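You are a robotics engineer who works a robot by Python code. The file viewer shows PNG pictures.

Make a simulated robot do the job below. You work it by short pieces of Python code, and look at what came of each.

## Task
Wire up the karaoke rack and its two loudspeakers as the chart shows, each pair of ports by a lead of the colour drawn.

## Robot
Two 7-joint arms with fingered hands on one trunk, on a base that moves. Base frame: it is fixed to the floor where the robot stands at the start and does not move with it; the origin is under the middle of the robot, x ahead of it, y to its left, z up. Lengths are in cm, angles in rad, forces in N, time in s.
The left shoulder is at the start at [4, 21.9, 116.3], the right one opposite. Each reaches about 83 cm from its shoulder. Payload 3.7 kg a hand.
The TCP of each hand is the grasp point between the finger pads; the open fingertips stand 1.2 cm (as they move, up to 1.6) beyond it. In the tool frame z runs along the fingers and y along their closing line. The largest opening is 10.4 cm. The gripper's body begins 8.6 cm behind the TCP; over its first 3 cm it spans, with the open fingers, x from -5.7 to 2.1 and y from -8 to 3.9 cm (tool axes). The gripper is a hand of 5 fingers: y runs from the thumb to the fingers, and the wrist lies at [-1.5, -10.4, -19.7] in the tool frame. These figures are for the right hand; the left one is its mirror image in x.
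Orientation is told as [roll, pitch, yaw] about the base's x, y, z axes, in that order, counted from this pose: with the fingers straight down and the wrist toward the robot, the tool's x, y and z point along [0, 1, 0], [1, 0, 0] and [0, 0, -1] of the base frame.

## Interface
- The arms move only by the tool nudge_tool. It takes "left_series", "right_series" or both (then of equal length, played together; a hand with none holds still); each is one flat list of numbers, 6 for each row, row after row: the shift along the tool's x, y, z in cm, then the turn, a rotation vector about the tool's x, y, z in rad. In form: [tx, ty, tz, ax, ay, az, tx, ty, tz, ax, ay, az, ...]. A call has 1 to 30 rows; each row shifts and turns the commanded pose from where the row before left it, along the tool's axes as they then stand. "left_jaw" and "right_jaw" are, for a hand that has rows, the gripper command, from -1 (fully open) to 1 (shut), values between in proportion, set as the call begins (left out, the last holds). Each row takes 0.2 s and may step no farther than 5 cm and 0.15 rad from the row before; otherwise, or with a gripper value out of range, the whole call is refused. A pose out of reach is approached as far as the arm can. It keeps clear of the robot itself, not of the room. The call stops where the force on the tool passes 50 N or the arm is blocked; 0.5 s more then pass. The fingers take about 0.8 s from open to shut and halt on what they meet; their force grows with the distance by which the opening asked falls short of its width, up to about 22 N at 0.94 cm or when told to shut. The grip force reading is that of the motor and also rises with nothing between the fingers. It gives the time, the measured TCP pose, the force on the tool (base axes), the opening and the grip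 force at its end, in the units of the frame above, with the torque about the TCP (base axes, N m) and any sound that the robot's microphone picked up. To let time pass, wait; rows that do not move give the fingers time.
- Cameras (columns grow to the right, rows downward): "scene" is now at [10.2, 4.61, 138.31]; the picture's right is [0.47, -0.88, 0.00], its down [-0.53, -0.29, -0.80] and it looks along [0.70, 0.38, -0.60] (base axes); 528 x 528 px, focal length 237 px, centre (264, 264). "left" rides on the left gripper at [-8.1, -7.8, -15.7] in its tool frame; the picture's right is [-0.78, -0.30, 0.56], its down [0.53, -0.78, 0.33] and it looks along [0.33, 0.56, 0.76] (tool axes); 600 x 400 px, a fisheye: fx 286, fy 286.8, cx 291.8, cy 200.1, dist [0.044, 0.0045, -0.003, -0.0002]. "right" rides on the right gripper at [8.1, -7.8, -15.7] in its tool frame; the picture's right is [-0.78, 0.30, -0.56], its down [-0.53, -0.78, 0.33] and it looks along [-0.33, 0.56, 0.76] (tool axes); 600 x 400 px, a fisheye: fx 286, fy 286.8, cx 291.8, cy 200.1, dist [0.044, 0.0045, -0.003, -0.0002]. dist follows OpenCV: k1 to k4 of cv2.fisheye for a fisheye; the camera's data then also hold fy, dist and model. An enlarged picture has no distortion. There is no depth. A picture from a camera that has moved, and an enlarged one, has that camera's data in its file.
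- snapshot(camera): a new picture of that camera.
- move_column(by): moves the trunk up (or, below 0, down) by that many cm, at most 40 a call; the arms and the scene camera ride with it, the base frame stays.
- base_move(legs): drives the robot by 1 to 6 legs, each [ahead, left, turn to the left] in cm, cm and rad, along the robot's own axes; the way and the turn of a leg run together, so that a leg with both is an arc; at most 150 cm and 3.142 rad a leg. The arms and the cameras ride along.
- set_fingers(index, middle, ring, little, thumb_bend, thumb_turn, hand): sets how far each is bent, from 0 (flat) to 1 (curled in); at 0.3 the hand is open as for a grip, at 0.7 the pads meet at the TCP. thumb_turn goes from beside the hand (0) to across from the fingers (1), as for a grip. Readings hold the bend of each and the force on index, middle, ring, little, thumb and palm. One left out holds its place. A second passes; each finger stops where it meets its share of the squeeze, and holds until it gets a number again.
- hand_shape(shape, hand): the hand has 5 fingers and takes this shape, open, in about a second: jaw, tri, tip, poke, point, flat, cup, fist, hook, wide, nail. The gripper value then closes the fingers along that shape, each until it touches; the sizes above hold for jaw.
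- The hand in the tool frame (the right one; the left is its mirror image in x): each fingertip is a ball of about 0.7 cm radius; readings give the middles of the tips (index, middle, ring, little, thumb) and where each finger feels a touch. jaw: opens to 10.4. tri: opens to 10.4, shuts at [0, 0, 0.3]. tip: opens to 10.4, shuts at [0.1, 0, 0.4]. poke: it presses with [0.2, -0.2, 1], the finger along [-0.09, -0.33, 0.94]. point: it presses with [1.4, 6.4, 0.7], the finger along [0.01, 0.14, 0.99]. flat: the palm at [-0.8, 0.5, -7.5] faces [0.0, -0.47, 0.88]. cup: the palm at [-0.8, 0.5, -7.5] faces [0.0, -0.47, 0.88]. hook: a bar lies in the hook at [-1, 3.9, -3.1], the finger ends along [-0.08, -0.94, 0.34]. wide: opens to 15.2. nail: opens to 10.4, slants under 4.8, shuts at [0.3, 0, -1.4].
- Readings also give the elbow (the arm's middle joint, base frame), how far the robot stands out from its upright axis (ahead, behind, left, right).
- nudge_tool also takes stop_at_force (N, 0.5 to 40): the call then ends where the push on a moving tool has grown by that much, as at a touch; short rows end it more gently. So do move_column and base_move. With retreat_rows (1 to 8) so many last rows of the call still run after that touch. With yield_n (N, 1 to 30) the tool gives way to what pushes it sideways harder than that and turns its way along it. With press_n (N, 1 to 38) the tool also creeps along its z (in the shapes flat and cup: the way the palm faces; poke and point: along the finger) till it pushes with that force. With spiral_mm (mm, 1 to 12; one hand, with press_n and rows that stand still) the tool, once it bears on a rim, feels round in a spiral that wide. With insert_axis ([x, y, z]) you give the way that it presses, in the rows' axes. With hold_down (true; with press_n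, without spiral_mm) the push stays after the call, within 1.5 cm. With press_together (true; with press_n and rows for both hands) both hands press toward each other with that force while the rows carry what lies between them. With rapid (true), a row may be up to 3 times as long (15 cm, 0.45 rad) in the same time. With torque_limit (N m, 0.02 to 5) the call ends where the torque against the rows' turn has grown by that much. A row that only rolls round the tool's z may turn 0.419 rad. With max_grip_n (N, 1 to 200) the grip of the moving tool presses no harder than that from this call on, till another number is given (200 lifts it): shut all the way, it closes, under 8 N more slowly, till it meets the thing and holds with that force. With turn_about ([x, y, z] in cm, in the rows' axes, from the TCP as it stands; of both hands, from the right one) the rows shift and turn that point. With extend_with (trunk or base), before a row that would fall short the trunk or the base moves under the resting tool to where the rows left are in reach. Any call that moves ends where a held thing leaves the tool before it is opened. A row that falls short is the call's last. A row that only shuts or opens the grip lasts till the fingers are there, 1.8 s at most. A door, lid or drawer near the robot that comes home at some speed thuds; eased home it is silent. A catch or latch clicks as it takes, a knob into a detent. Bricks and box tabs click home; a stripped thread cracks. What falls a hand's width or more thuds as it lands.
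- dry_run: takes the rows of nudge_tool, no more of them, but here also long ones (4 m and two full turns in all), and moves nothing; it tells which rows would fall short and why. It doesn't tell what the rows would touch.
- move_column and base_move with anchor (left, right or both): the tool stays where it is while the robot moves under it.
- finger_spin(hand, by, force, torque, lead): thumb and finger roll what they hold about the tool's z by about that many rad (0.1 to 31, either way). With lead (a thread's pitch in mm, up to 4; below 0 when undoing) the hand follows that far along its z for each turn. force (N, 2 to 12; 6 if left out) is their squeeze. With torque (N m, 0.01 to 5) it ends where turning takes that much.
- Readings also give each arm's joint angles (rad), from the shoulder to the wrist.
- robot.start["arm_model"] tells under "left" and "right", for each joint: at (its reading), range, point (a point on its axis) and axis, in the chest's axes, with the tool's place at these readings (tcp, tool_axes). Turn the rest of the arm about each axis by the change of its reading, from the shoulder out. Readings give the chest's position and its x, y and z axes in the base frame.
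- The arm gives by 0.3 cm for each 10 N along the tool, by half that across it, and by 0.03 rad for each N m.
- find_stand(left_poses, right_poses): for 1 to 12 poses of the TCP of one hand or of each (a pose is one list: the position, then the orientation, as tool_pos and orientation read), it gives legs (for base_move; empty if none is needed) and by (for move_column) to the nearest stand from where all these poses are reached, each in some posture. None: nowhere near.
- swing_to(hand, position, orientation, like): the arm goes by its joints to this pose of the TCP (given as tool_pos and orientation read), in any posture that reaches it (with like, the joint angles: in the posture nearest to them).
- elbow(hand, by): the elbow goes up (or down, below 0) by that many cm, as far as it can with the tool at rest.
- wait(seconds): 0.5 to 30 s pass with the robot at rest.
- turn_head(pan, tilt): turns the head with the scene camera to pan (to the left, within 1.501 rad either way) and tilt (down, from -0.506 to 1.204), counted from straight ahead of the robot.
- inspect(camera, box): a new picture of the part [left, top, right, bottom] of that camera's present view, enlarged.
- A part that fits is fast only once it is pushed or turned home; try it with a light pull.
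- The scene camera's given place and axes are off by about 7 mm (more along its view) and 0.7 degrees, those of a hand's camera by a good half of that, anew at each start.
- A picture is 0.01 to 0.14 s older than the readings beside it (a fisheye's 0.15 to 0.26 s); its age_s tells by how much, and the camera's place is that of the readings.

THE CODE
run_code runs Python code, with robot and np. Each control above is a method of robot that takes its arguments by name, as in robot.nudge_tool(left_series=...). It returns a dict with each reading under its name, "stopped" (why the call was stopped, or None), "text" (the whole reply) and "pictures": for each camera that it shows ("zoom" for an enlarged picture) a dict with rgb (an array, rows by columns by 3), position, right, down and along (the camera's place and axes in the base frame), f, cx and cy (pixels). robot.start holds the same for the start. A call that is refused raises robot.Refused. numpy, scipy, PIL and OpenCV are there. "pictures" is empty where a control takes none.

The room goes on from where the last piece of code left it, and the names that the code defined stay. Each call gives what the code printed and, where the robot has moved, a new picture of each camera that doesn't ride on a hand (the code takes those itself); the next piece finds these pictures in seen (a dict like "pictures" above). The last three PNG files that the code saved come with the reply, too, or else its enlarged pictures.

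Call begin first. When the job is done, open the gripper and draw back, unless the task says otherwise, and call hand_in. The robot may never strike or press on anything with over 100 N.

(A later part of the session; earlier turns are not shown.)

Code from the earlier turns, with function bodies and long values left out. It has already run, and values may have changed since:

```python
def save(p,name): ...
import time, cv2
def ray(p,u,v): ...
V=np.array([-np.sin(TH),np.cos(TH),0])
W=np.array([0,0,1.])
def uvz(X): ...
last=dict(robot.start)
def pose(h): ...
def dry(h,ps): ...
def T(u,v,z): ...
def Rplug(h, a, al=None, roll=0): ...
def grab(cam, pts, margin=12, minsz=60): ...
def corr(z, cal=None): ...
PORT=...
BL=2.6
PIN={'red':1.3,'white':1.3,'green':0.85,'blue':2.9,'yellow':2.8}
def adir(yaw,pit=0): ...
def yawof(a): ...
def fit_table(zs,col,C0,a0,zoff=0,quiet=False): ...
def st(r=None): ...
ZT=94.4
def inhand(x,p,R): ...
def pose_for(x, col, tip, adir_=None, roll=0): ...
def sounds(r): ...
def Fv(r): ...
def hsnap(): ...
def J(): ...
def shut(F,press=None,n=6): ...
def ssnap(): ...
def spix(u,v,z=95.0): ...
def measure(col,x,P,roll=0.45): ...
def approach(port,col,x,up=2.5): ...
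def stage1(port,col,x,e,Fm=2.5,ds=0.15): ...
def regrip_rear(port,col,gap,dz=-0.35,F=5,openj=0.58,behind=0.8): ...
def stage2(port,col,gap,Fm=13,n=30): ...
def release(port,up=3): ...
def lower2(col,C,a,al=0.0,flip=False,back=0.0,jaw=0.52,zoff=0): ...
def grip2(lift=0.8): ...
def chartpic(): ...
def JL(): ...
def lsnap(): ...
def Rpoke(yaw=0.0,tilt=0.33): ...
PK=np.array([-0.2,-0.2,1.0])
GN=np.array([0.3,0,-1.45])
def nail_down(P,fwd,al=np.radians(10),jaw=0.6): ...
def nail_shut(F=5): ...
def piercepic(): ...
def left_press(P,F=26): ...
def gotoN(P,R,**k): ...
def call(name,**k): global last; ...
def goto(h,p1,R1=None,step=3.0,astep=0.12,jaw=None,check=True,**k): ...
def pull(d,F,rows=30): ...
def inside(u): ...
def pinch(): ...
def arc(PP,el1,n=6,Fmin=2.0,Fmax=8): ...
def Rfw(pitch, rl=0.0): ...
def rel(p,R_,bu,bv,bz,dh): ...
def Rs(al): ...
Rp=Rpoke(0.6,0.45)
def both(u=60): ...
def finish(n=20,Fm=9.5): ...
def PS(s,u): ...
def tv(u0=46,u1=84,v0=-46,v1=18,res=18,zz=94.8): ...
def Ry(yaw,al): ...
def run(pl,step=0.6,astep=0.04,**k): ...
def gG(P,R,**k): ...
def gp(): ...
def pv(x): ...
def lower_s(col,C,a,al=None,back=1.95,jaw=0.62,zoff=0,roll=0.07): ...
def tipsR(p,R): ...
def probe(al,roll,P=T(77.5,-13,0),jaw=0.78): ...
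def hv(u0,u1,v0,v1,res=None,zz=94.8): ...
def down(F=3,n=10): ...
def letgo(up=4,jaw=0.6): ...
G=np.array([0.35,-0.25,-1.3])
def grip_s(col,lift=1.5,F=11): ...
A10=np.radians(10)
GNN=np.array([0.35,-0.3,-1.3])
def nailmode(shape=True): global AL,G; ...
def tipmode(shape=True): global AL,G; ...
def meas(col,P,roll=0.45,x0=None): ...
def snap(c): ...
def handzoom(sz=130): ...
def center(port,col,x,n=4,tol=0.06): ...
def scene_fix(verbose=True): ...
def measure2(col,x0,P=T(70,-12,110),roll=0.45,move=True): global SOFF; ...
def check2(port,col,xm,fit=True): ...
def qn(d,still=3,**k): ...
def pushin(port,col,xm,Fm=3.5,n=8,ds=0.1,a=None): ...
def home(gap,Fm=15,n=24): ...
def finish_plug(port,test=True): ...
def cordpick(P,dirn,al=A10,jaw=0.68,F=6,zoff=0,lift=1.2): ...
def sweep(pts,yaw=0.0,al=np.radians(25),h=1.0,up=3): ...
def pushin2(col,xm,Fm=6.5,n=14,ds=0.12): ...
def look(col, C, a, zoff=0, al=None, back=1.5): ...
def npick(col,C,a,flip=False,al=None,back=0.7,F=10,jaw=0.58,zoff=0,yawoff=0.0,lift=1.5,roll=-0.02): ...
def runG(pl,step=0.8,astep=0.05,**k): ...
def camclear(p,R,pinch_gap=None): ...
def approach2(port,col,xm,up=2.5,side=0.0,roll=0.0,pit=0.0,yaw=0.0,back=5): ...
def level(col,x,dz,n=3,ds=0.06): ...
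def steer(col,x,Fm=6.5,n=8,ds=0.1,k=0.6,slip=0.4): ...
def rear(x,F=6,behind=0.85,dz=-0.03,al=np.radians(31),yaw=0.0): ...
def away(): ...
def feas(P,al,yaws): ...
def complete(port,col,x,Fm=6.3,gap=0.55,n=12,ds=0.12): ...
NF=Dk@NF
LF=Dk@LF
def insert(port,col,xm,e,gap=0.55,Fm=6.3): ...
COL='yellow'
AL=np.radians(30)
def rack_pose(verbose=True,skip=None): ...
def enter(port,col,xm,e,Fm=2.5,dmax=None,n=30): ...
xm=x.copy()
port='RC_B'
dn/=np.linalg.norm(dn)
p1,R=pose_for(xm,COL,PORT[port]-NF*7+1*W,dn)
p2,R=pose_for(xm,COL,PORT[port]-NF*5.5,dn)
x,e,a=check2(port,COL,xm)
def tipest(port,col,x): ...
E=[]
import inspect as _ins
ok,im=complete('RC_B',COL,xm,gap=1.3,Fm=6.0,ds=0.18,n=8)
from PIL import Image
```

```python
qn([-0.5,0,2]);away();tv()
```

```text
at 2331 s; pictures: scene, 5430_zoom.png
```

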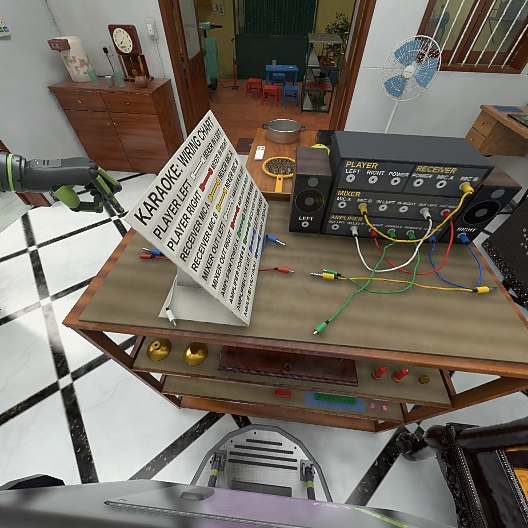

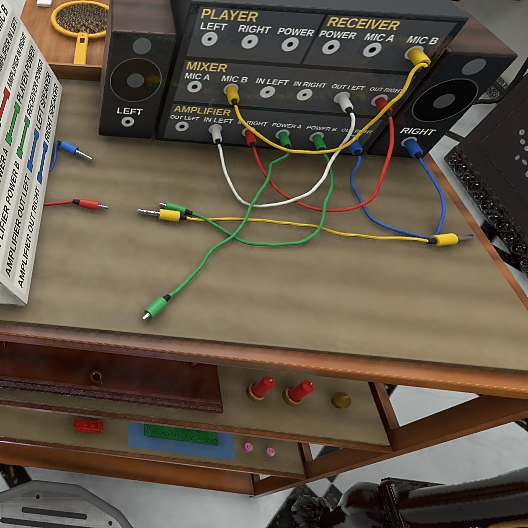

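```python
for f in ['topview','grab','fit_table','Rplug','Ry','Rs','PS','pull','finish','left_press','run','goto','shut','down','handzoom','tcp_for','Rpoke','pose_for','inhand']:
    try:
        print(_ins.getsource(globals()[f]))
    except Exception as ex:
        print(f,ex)
im=tv();print(type(im))
if isinstance(im,np.ndarray): Image.fromarray(im).save('t.png')
else: im.save('t.png')
```

```text
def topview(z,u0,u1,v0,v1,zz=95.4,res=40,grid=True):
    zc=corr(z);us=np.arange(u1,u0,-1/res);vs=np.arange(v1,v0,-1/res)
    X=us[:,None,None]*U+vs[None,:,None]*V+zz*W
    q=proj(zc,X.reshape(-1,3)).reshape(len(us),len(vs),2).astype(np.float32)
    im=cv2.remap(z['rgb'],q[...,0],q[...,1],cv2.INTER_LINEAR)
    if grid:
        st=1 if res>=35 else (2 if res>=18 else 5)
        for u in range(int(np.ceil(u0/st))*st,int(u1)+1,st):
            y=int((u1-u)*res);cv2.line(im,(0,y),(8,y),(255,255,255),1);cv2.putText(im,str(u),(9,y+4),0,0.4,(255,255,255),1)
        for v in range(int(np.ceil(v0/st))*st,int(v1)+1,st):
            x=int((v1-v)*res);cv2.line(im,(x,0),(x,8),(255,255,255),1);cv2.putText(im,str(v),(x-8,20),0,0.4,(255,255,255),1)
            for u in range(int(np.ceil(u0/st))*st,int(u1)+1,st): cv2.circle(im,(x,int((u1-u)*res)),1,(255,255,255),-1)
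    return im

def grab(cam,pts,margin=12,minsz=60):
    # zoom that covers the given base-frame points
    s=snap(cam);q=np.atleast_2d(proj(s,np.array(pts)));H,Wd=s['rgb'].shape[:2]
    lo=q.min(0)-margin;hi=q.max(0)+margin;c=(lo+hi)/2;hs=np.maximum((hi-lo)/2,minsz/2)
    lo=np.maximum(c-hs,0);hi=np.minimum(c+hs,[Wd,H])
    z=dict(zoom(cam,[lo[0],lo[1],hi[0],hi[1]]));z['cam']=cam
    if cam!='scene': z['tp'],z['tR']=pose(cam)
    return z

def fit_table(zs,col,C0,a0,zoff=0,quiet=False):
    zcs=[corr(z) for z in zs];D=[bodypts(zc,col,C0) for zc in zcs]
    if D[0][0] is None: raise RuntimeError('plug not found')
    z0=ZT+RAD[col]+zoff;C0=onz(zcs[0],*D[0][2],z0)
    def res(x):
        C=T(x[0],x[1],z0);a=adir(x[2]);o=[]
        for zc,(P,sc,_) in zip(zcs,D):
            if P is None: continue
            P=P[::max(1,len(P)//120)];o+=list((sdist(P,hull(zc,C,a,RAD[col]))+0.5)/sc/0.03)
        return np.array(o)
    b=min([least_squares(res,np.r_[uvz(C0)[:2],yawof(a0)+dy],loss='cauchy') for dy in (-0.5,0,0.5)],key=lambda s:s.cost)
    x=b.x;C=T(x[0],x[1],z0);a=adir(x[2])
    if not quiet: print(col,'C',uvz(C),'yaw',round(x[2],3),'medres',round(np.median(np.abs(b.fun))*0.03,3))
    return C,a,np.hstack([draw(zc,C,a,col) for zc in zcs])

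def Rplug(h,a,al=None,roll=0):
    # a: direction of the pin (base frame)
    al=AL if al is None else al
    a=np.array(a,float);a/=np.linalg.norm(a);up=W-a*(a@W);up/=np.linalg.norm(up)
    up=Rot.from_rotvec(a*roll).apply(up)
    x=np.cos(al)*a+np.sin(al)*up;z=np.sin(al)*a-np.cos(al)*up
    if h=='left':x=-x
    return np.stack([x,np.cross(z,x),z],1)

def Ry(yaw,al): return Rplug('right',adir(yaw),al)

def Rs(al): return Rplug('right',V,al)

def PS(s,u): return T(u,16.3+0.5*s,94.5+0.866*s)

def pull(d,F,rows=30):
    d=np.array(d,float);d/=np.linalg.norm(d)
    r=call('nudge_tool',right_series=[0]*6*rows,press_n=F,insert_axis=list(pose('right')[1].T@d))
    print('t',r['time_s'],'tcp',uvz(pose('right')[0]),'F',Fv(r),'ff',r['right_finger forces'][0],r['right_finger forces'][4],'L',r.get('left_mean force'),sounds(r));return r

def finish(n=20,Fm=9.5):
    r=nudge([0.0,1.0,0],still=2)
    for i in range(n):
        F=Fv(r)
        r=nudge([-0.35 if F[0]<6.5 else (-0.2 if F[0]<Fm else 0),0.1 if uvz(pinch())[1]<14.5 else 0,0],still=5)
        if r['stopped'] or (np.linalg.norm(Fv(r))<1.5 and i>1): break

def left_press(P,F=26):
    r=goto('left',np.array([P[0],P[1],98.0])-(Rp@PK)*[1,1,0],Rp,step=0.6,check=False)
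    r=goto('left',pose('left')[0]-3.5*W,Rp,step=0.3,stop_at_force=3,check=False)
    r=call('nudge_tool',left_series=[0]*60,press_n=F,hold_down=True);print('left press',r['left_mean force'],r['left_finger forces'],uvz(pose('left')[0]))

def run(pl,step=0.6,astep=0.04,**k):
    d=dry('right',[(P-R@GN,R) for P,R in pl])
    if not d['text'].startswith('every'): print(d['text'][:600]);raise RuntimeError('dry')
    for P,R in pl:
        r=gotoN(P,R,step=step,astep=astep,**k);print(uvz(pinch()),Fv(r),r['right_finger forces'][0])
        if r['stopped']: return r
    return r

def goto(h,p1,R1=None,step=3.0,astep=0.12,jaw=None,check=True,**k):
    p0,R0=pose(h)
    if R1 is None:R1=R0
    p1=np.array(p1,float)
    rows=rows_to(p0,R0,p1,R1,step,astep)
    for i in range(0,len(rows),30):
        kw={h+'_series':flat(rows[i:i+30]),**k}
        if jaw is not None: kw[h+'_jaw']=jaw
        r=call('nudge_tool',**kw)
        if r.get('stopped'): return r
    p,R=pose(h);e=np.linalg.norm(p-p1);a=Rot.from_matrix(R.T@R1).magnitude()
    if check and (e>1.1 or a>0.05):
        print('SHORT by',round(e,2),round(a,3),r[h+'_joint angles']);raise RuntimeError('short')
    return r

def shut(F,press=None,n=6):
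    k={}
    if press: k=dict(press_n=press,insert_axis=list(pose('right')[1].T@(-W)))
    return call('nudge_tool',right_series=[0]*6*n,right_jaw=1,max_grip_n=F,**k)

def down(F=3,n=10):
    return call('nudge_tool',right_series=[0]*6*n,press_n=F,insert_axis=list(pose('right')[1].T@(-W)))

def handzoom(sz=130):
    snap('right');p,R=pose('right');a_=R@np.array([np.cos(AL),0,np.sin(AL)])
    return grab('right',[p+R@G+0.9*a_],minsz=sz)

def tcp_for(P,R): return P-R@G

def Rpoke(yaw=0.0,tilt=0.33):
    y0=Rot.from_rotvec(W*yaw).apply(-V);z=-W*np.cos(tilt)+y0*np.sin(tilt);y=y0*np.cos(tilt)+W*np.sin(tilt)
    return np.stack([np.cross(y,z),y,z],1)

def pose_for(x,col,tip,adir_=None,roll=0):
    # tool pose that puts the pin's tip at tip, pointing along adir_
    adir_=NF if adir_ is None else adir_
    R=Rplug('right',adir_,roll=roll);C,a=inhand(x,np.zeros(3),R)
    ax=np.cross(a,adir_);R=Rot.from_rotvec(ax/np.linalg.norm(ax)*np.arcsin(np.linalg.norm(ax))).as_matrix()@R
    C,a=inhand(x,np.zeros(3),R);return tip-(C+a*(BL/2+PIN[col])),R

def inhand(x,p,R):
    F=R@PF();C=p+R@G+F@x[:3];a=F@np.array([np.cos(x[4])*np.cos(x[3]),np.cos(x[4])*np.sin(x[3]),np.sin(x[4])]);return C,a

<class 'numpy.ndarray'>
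at 2331 s; pictures: t.png
```

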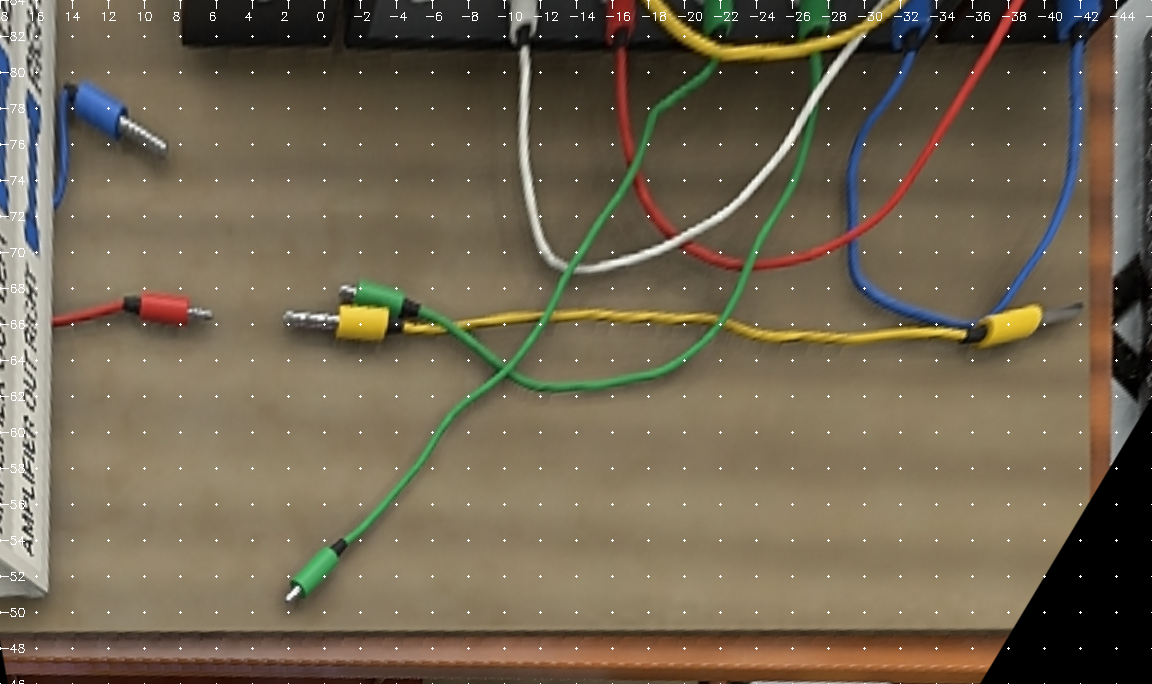

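```python
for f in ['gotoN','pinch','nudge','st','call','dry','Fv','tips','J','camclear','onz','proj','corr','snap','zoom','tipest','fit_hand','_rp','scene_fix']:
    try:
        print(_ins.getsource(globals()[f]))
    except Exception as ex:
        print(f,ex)
print(G,GN,GNN,AL,A10,PK,uvz(pose('left')[0]))
s=snap('left');Image.fromarray(s['rgb']).resize((1200,800)).save('l.png')
```

```text
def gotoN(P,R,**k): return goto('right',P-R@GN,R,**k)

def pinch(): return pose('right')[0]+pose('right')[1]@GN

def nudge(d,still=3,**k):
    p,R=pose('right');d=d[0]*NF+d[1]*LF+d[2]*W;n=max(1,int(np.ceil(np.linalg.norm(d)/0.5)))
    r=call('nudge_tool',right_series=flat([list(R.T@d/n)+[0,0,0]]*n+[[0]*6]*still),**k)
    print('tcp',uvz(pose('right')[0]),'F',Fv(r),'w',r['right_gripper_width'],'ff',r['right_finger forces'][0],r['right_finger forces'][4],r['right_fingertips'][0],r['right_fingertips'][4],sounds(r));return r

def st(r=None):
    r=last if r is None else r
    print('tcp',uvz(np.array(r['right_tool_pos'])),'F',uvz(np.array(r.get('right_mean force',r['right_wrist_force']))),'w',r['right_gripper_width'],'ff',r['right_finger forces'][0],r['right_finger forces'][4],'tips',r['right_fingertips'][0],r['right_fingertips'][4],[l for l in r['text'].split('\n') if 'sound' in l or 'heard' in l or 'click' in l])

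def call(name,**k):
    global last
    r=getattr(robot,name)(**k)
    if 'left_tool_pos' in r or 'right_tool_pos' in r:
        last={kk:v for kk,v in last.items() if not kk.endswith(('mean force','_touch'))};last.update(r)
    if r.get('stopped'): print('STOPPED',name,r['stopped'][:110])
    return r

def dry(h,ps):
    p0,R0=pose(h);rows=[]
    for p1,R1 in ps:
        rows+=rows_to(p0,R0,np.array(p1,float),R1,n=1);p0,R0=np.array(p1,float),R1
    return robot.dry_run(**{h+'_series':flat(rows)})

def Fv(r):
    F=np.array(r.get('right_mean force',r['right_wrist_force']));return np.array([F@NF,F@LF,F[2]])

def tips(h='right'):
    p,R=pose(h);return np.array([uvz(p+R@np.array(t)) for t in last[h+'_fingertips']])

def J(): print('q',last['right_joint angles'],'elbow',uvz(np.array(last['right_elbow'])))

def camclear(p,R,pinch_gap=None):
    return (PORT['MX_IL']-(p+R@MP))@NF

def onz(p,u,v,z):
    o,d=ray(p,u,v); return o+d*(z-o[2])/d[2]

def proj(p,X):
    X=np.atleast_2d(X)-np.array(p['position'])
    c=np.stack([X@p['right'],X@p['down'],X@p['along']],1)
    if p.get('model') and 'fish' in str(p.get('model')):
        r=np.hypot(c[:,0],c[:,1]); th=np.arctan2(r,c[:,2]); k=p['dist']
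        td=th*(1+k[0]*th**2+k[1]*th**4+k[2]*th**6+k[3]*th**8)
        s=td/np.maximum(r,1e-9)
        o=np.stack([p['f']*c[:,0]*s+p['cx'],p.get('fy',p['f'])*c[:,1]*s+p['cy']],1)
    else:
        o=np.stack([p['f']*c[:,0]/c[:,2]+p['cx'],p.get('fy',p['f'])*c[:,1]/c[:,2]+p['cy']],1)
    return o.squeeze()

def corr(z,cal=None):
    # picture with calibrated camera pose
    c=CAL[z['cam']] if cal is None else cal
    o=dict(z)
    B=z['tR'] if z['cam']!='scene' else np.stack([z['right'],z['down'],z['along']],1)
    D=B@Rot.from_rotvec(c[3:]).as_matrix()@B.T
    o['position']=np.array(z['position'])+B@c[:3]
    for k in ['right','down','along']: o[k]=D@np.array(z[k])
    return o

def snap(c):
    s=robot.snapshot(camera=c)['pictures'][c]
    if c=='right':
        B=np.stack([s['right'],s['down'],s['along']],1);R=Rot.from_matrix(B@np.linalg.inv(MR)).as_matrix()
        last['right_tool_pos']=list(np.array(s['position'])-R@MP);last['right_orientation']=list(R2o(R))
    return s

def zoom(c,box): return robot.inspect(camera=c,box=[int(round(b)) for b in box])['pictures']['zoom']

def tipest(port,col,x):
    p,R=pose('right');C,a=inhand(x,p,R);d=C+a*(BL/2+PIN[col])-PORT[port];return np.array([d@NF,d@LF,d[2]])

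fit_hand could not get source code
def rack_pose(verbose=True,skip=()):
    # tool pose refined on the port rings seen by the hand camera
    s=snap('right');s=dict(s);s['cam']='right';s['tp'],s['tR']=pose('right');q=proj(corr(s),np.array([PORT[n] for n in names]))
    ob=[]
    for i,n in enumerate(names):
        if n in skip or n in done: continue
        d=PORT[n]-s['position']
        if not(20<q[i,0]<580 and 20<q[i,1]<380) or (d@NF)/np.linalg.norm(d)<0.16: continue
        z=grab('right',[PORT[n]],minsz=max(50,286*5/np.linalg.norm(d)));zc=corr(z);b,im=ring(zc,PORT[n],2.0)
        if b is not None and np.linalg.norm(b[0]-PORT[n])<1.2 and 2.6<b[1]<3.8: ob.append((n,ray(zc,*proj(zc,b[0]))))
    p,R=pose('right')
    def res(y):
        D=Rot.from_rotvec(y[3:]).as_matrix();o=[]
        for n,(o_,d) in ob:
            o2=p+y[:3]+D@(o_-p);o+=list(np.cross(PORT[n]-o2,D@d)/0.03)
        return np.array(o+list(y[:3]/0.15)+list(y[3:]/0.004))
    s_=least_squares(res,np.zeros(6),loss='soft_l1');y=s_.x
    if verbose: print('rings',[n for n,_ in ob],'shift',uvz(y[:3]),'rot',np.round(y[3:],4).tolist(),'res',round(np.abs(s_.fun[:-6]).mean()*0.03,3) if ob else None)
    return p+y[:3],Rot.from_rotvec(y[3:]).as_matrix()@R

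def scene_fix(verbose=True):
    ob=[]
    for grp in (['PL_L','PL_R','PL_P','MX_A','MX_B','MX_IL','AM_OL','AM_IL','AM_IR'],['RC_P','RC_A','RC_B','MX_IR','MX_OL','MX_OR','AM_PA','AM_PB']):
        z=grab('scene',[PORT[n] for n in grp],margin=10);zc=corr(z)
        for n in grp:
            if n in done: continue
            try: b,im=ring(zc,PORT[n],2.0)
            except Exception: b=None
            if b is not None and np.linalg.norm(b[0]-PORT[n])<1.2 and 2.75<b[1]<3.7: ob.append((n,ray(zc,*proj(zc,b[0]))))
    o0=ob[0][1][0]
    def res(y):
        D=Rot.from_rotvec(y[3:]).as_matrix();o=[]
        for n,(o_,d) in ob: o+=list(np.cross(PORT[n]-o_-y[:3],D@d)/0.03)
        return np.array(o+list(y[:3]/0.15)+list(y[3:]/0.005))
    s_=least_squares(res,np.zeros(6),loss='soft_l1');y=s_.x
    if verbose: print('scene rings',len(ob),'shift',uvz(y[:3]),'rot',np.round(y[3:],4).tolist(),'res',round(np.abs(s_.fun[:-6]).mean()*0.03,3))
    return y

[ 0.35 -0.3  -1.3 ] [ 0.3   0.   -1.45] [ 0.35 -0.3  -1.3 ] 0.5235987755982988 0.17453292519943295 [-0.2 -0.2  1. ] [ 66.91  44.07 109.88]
at 2331 s; pictures: l.png
```

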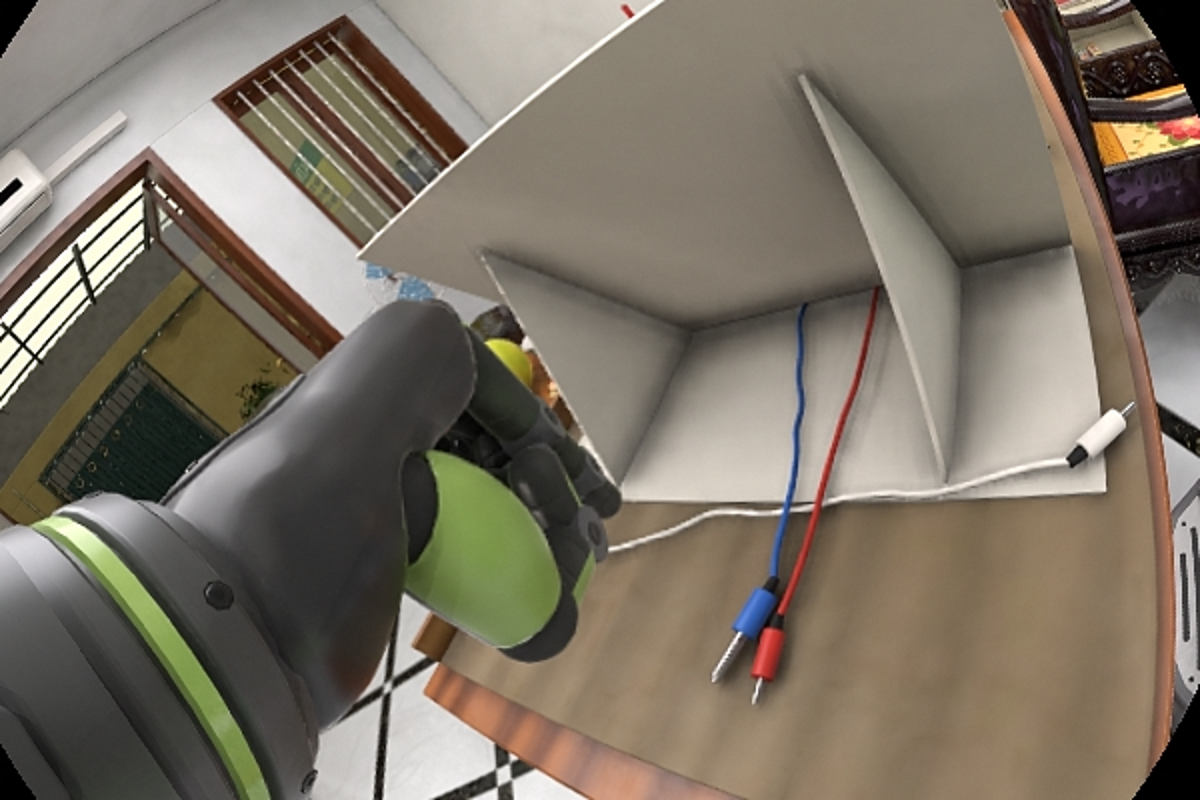

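```python
print(last.get('base_pose'),[k for k in last.keys()])
r=call('base_move',legs=[[-9,0,0]]);print(r['text'][:600])
print(uvz(pose('left')[0]),uvz(pose('right')[0]))
d=dry('left',[(T(70,36,103),Rp),(T(77,29,99.5),Rp)]);print(d['text'][:200])
goto('left',T(70,36,103),Rp,step=1.5,stop_at_force=6);goto('left',T(77,29,99.5),Rp,step=1.0,stop_at_force=6)
s=snap('left');Image.fromarray(s['rgb']).resize((1200,800)).save('l.png')
```

```text
None ['stopped', 'text', 'time_s', 'left_tool_pos', 'left_orientation', 'left_wrist_force', 'left_torque', 'left_gripper_width', 'left_finger_force', 'left_shape', 'left_bend', 'left_finger forces', 'left_fingertips', 'left_joint angles', 'left_elbow', 'right_tool_pos', 'right_orientation', 'right_wrist_force', 'right_torque', 'right_gripper_width', 'right_finger_force', 'right_shape', 'right_bend', 'right_finger forces', 'right_fingertips', 'right_joint angles', 'right_elbow', 'trunk travel left (down, up)', 'robot x, y, heading', 'stands out', 'chest position', 'chest axes', 'head pan, tilt', 'pictures', 'arm_model', "right joints allow a turn about the tool's z of", 'right hand out of reach, approached as far as the arm can', 'stopped in row 10 (right hand)', "left joints allow a turn about the tool's z of", 'stopped in row 2 (right hand)', 'stopped in row 5 (right hand)', 'stopped in row 4 (right hand)', 'heard', 'stopped in row 6 (right hand)', 'stopped in row 11 (left hand)', 'left_still pressing with', 'stopped in row 10 (left hand)', 'stopped in row 7 (right hand)', 'stopped in row 8 (right hand)', 'stopped in row 9 (right hand)', 'left_mean force', 'right_mean force']
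time_s: 2332.8
left_tool_pos: [44.15, 57.39, 110.04]
left_orientation: [-0.005, -0.451, -0.712]
left_wrist_force: [0.0, 0.2, -0.4]
left_torque: [-0.02, -0.02, -0.01]
left_gripper_width: 0.0
left_finger_force: 0.0
left_shape: poke
left_bend: [0.71, 0.93, 0.95, 0.96, 1.0, 1.0]
left_finger forces: [0.1, 0.0, 0.0, 0.1, 0.0, 0.1]
left_fingertips: [[-0.18, 0.15, 0.25], [0.93, -0.34, -4.69], [2.57, -0.73, -5.47], [3.68, -0.77, -6.24], [-0.62, -0.27, -4.11]]
left_joint angles: [1.555, 1.4, -1.484, 1.56, -0.661, 0.958, 2.056]
left_elbow: [2.7, 65.53, 121.36]
right_tool_pos: [60.19, -20.89, 120.6]
right
[ 57.42  44.11 110.04] [ 52.8  -35.66 120.6 ]
every row is in reach
left fingertips at the last pose, as now bent (base frame): [[67.1, 47.6, 99.2], [65.9, 50.0, 103.5], [66.4, 51.7, 104.1], [66.9, 52.9, 104.7], [65.1, 48.7, 103.0]]
at 2345 s; pictures: scene, l.png
```

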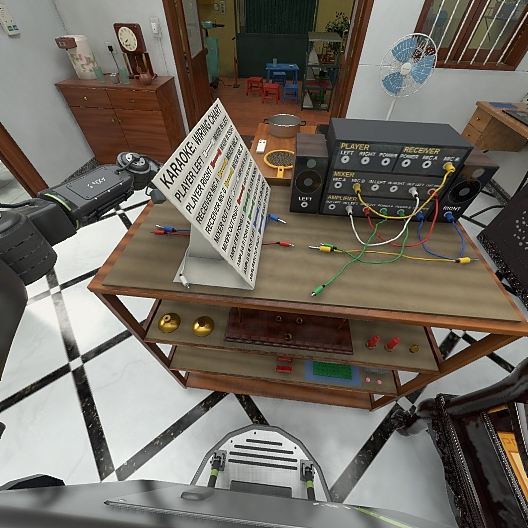

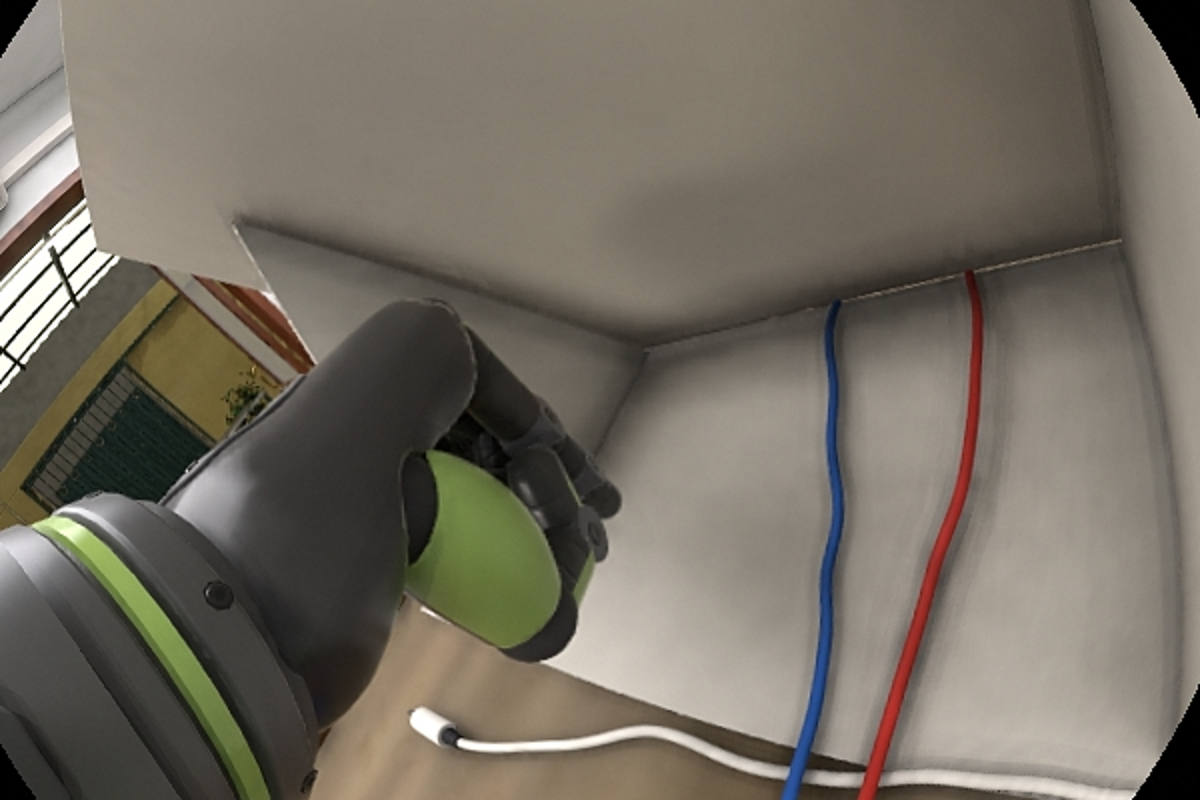

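```python
left_press(T(77,27,0),28)
COL='red'
R=Rs(A10)
gG(T(60,-10,116),R,step=2.0,astep=0.1)
im=npick('red',T(66.9,8.9,95),adir(-np.pi/2-0.05),flip=True,al=A10,back=1.85,F=14,jaw=0.62,lift=0.3)
Image.fromarray(im).save('c.png');print(uvz(pinch()),last.get('left_still pressing with'),last.get('left_mean force'))
```

```text
STOPPED nudge_tool stopped in row 11 (left hand): the force on the tool changed by as much as was asked; the commanded pose now l
left press [-4.83, 1.38, 21.56] [27.3, 0.0, 0.0, 0.0, 0.0, 0.0] [76.99 27.48 95.5 ]
red C [66.06  7.08 95.  ] yaw -1.728 medres 0.057
red C [66.4   8.81 95.  ] yaw -1.69 medres 0.013
fit rejected
down [95.15 95.27] [0.0, 0.1, 0.0, 0.0, 3.8, 0.0]
tcp [66.53  8.74 93.57] F [-0.75 -0.39  4.66] w 0.74 ff 5.3 6.9 tips [0.47, 0.87, -1.36] [0.28, -1.26, -1.58] []
tcp [66.55  8.72 93.55] F [-0.39 -0.24  3.82] w 0.62 ff 12.7 13.0 tips [0.48, 0.92, -1.44] [0.35, -1.17, -1.61] []
[[0.42, 0.49, -1.29], None, None, None, [0.32, -0.83, -1.44]]
tcp [66.46  8.81 93.65] F [-0.35 -0.08  0.15] w 0.57 ff 6.0 6.0 tips [0.33, 0.94, -1.35] [0.3, -1.3, -1.57] []
[[0.31, 0.44, -1.33], None, None, None, [0.29, -0.74, -1.48]]
[66.6   8.88 95.34] 28 [-1.8, -3.9, 28.56]
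at 2373 s; pictures: scene, c.png
```

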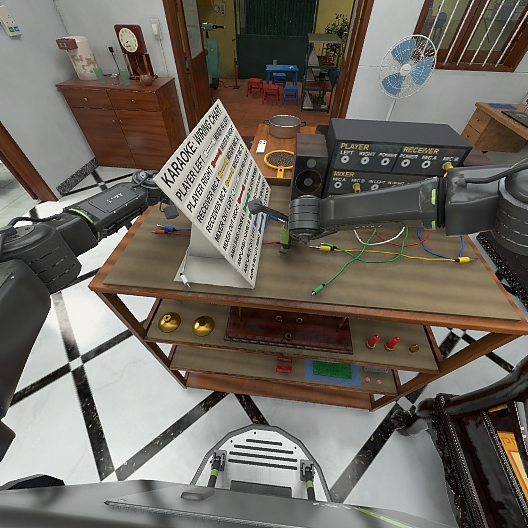

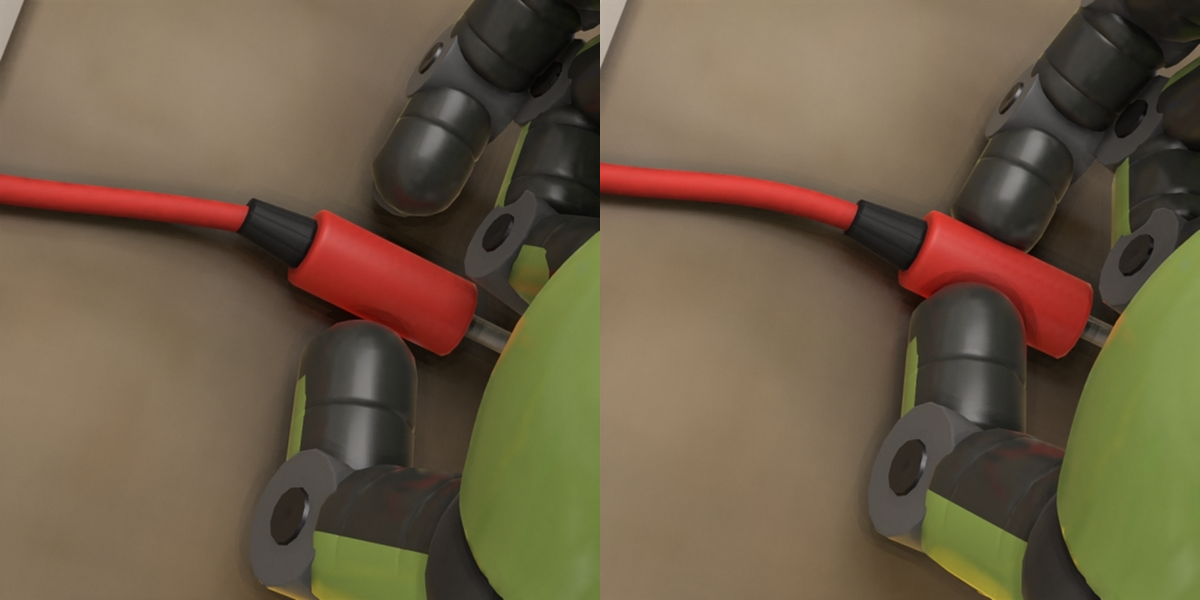

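```python
call('nudge_tool',right_series=[0]*24,right_jaw=0.6)
goto('right',pose('right')[0]+1.0*W,step=0.5);call('wait',seconds=0.5)
C,a,im0=fit_table([grab('right',[T(66.4,8.8,95)],minsz=130)],'red',T(66.4,8.8,95),adir(-1.69))
def sleevepinch(C,a,back=1.8,F=16,al=A10,dirn=None):
    R=Rplug('right',-a if dirn is None else dirn,al,roll=-0.02);P=C-back*a;P[2]=ZT+0.75
    gG(P+1.0*W,R,step=0.5);gG(P+0.3*W,R,step=0.4,stop_at_force=3,check=False);z0=handzoom(130)
    down(3.5,10);r=shut(5,4.5);st(r);r=shut(12,4,n=5);r=shut(F,4,n=4);st(r);print(r.get('right_touch'))
    goto('right',pose('right')[0]+0.35*W,step=0.4);r=call('wait',seconds=0.5);st(r);print(r.get('right_touch'))
    return np.hstack([z0['rgb'],handzoom(130)['rgb']])
im=sleevepinch(C,a);Image.fromarray(im).save('c.png');print(uvz(pinch()))
```

```text
red C [66.68  8.84 95.  ] yaw -1.511 medres 0.011
tcp [66.77 10.45 93.59] F [-1.    0.44  4.86] w 0.24 ff 5.0 7.1 tips [0.49, 0.48, -1.43] [0.29, -1.14, -1.64] []
tcp [66.76 10.49 93.61] F [-0.86  0.73  4.6 ] w 0.01 ff 13.5 14.4 tips [0.46, 0.48, -1.32] [0.19, -1.03, -1.56] []
[[0.32, 0.11, -1.29], None, None, None, [0.09, -0.66, -1.41]]
tcp [66.82 10.52 93.74] F [-0.08  0.3   1.09] w 0.01 ff 12.3 11.8 tips [0.49, 0.35, -1.41] [0.19, -1.03, -1.56] []
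[[0.32, 0.05, -1.38], None, None, None, [0.31, -0.45, -1.37]]
[66.85 10.43 95.21]
at 2387 s; pictures: scene, c.png
```

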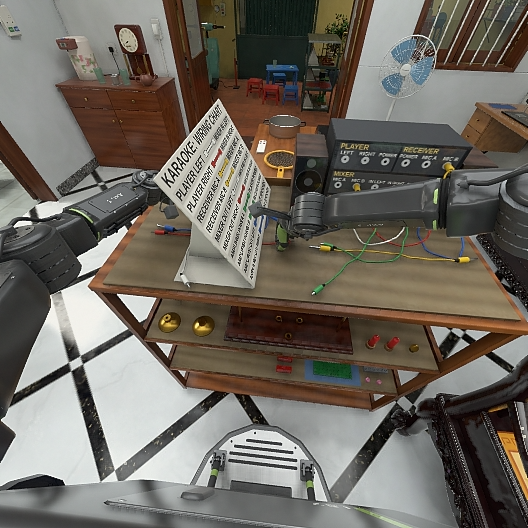

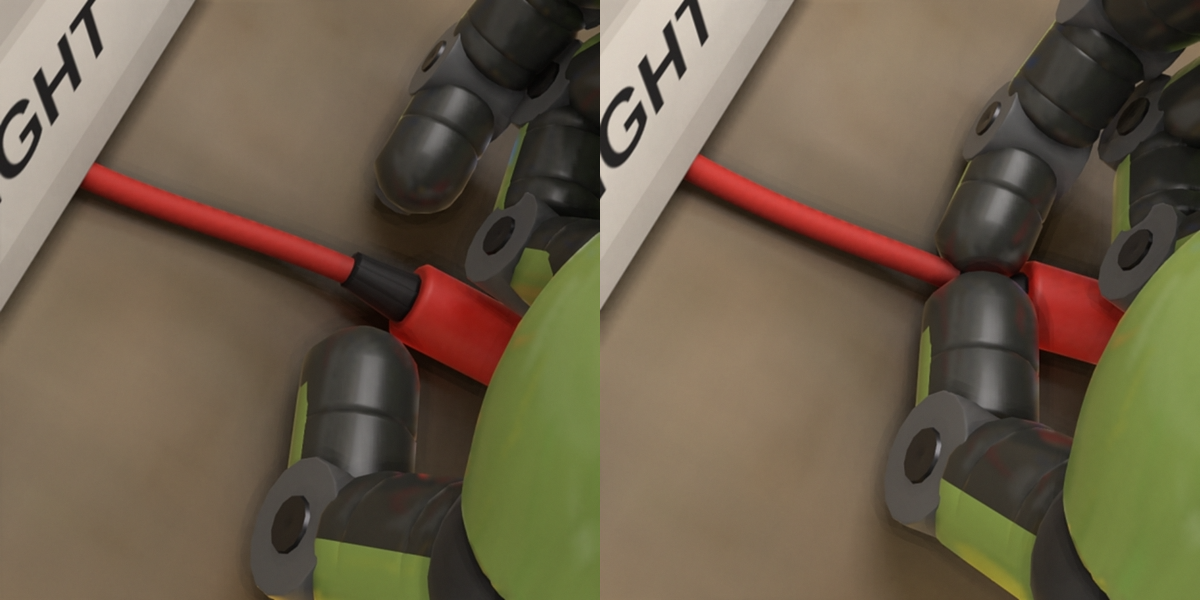

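```python
call('nudge_tool',right_series=[0]*24,right_jaw=0.6)
goto('right',pose('right')[0]+1.0*W-1.5*V,step=0.5);call('wait',seconds=0.5)
C,a,im0=fit_table([grab('right',[T(66.7,8.8,95)],minsz=130)],'red',T(66.7,8.8,95),adir(-1.55))
im=sleevepinch(C,a,back=0.3,F=10)
print(uvz(gp()))
p0=gp();R=pose('right')[1]
# cord root at v=15.2, z=94.8; sleeve end 2.0 ahead of the pinch
L=15.2-(uvz(p0)[1]+2.0);print('L',L)
for th in (0.3,0.6,0.9,1.1):
    r=gG(T(uvz(p0)[0],15.2-L*np.cos(th)*0.97-2.0,95.3+L*np.sin(th)*0.93),R,step=0.3,stop_at_force=4,check=False);st(r)
Image.fromarray(np.hstack([im,handzoom(160)['rgb']])).save('c.png')
```

```text
red C [67.01  8.71 95.  ] yaw -1.417 medres 0.01
tcp [67.31  9.08 93.58] F [0.01 0.13 3.72] w 0.86 ff 4.8 5.8 tips [0.28, 0.95, -1.41] [0.28, -1.22, -1.63] []
tcp [67.3   9.08 93.58] F [ 0.06 -1.17  4.02] w 0.7 ff 10.6 10.9 tips [0.41, 0.95, -1.39] [0.28, -1.22, -1.63] []
[[0.41, 0.49, -1.37], None, None, None, [0.35, -0.86, -1.58]]
tcp [67.4  9.  93.7] F [-0.32  0.34  0.35] w 0.61 ff 3.8 4.2 tips [0.49, 0.86, -1.26] [0.31, -1.24, -1.5] []
[[0.32, 0.42, -1.26], None, None, None, [0.3, -0.7, -1.42]]
[67.    8.95 95.17]
L 4.249384034577613
tcp [67.2   9.35 94.8 ] F [ 0.66 -1.    0.1 ] w 0.61 ff 3.9 3.8 tips [0.49, 0.86, -1.26] [0.31, -1.24, -1.5] []
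tcp [67.4   9.62 96.39] F [-0.48  2.09 -1.7 ] w 0.49 ff 4.9 4.9 tips [0.34, 0.87, -1.27] [0.31, -1.24, -1.5] []
tcp [67.43 10.71 96.96] F [ 0.58 -1.71  0.4 ] w 0.51 ff 6.3 6.1 tips [0.34, 0.87, -1.27] [0.31, -1.24, -1.5] []
tcp [67.41 11.27 97.62] F [ 0.56 -1.8   0.  ] w 0.51 ff 6.8 6.3 tips [0.34, 0.87, -1.27] [0.37, -1.19, -1.52] []
at 2409 s; pictures: scene, c.png
```

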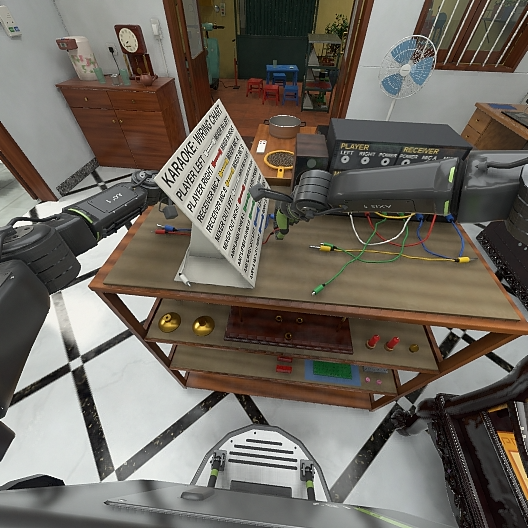

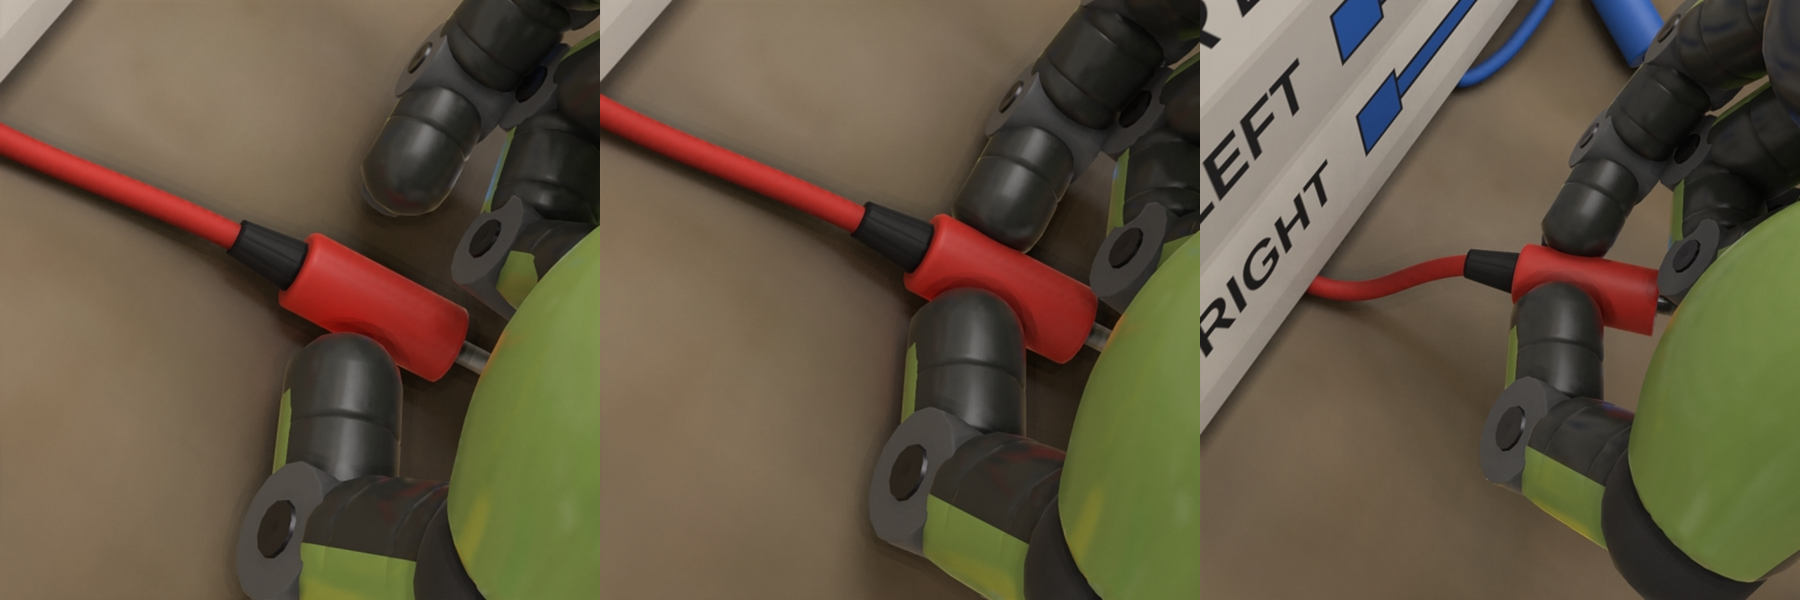

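```python
call('nudge_tool',right_series=[0]*30,right_jaw=0.55)
call('wait',seconds=0.8)
z1=handzoom(180)
R=pose('right')[1]
gG(T(67,9.5,100.5),R,step=0.5);call('wait',seconds=0.5)
z2=grab('right',[T(67,10,95.5)],minsz=130)
z3=grab('scene',[T(67,10,95.5)],minsz=50)
Image.fromarray(np.hstack([z1['rgb'],z2['rgb'],cv2.resize(z3['rgb'],(600,600))])).save('c.png')
```

```text
at 2419 s; pictures: scene, c.png
```

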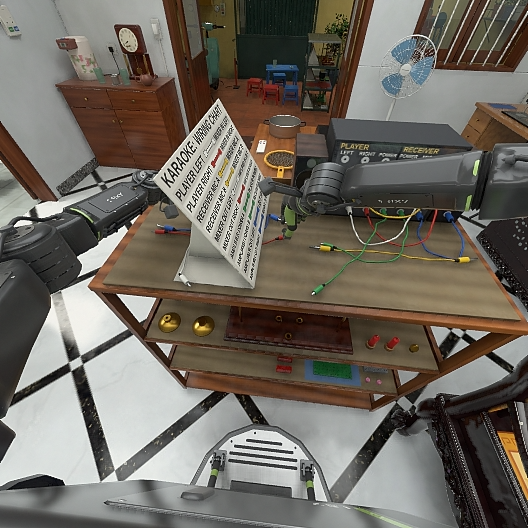

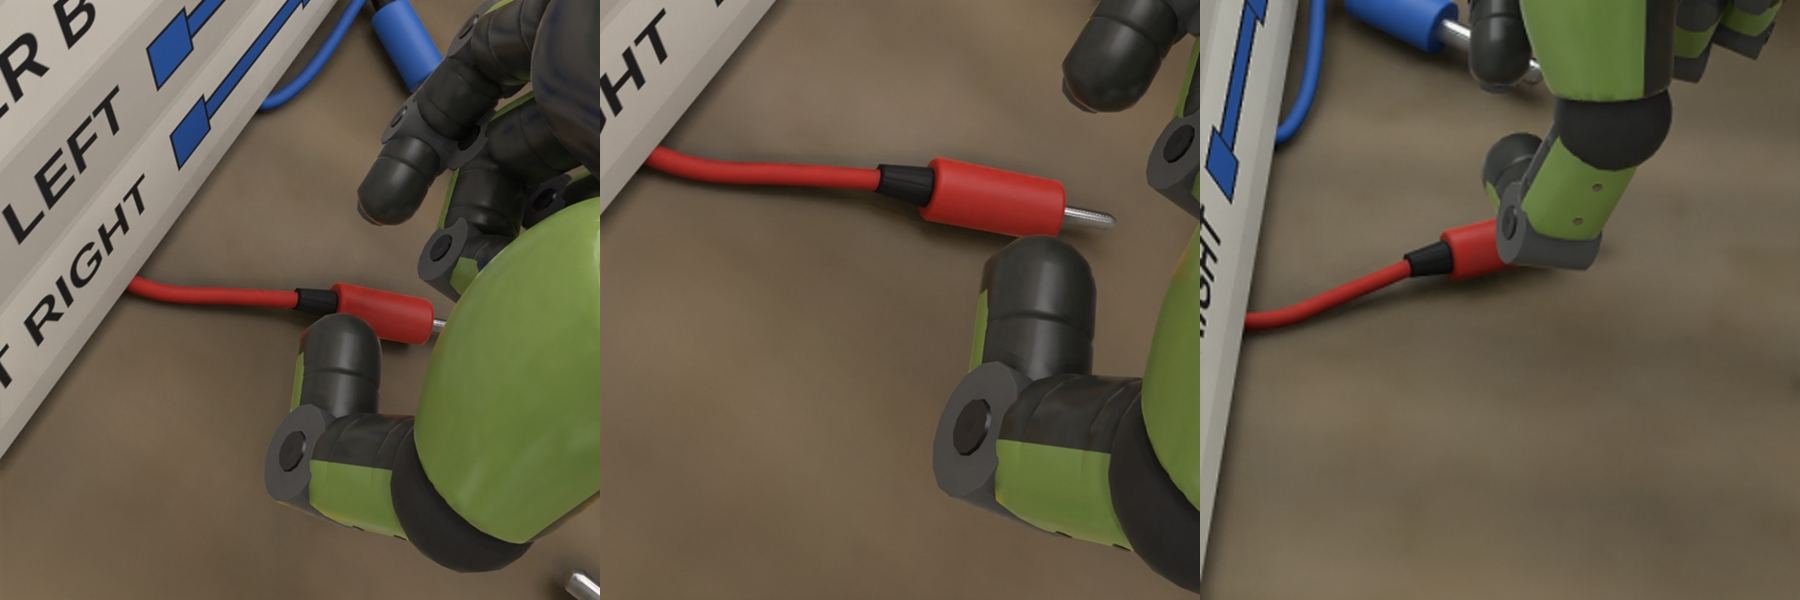

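```python
def tri(obs):
    A=np.zeros((3,3));b=np.zeros(3)
    for z,(x,y) in obs:
        o,d=ray(corr(z),x,y);d=d/np.linalg.norm(d);M=np.eye(3)-np.outer(d,d);A+=M;b+=M@o
    return np.linalg.solve(A,b)
k=z3['rgb'].shape[0]/600
print(z2['rgb'].shape,z3['rgb'].shape)
print(uvz(tri([(z2,(278,178)),(z3,(208*k,266*k))])),uvz(tri([(z2,(328,188)),(z3,(248*k,255*k))])),uvz(tri([(z2,(50,158)),(z3,(47*k,321*k))])))
gG(T(72,6,101),R,step=0.8);call('wait',seconds=0.5)
z4=grab('right',[T(67,10,95.5)],minsz=130);z5=grab('scene',[T(67,10,95.5)],minsz=50)
Image.fromarray(np.hstack([z4['rgb'],cv2.resize(z5['rgb'],(600,600))])).save('c.png')
```

```text
(600, 600, 3) (528, 528, 3)
[67.6  11.54 95.44] [67.95 10.66 95.56] [65.66 15.03 95.16]
at 2425 s; pictures: scene, c.png
```

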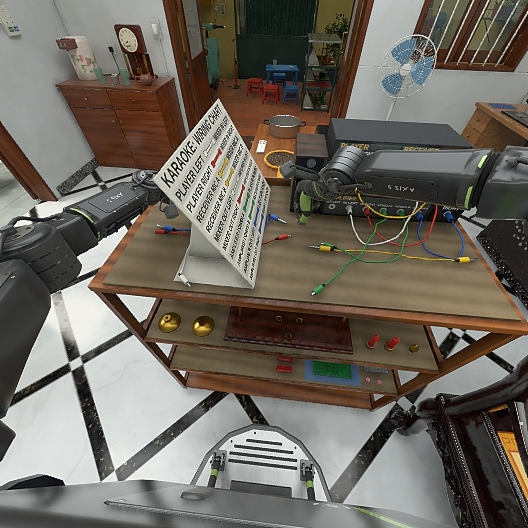

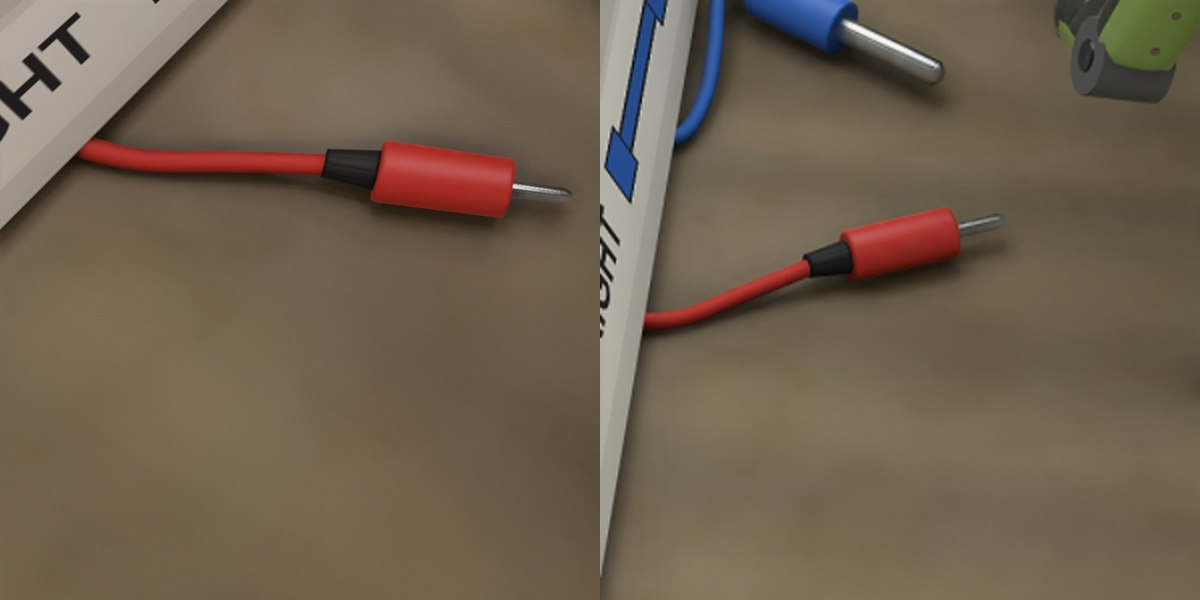

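```python
s1=tri([(z2,(278,178)),(z4,(325,163))]);s2=tri([(z2,(328,188)),(z4,(378,171))]);s3=tri([(z2,(515,220)),(z4,(571,196))])
print(uvz(s1),uvz(s2),uvz(s3))
print(uvz(tri([(z2,(278,178)),(z4,(325,163)),(z5,(207*k,265*k))])),uvz(tri([(z2,(515,220)),(z4,(571,196)),(z5,(404*k,218*k))])))
```

```text
[67.78 11.42 95.01] [68.2  10.51 94.98] [69.85  6.97 95.15]
[67.66 11.48 95.39] [69.71  7.07 95.48]
at 2425 s; pictures: none, as the robot has not moved
```

```python
a=s3-s1;a[2]=0;a/=np.linalg.norm(a);C=s2+a*BL/2;print(yawof(a),BL)
R=Rplug('right',-a,A10,roll=-0.02)
gG(C+3*W,R,step=0.8,jaw=0.6);gG(C+1.3*W,R,step=0.6);call('wait',seconds=0.5)
C,a,im0=fit_table([grab('right',[C],minsz=130)],'red',C,a)
R=Rplug('right',-a,A10,roll=-0.02);P=C-1.75*a;P[2]=ZT+0.75
gG(P+1.0*W,R,step=0.5);gG(P+0.3*W,R,step=0.4,stop_at_force=3,check=False);z0=handzoom(130)
down(5,10);r=shut(6,8,n=8);st(r);print(r.get('right_touch'),uvz(gp()))
Image.fromarray(np.hstack([z0['rgb'],handzoom(130)['rgb']])).save('c.png')
```

```text
-1.1348633710431524 2.6
red C [68.76  9.35 95.  ] yaw -1.123 medres 0.011
tcp [68.39 11.06 93.5 ] F [-0.98 -0.6   7.  ] w 0.3 ff 7.8 9.7 tips [0.43, 0.53, -1.37] [0.34, -1.2, -1.6] []
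[[0.2, 0.3, -1.12], None, None, None, [0.02, -1.03, -1.21]] [68.03 11.02 94.83]
at 2439 s; pictures: scene, c.png
```

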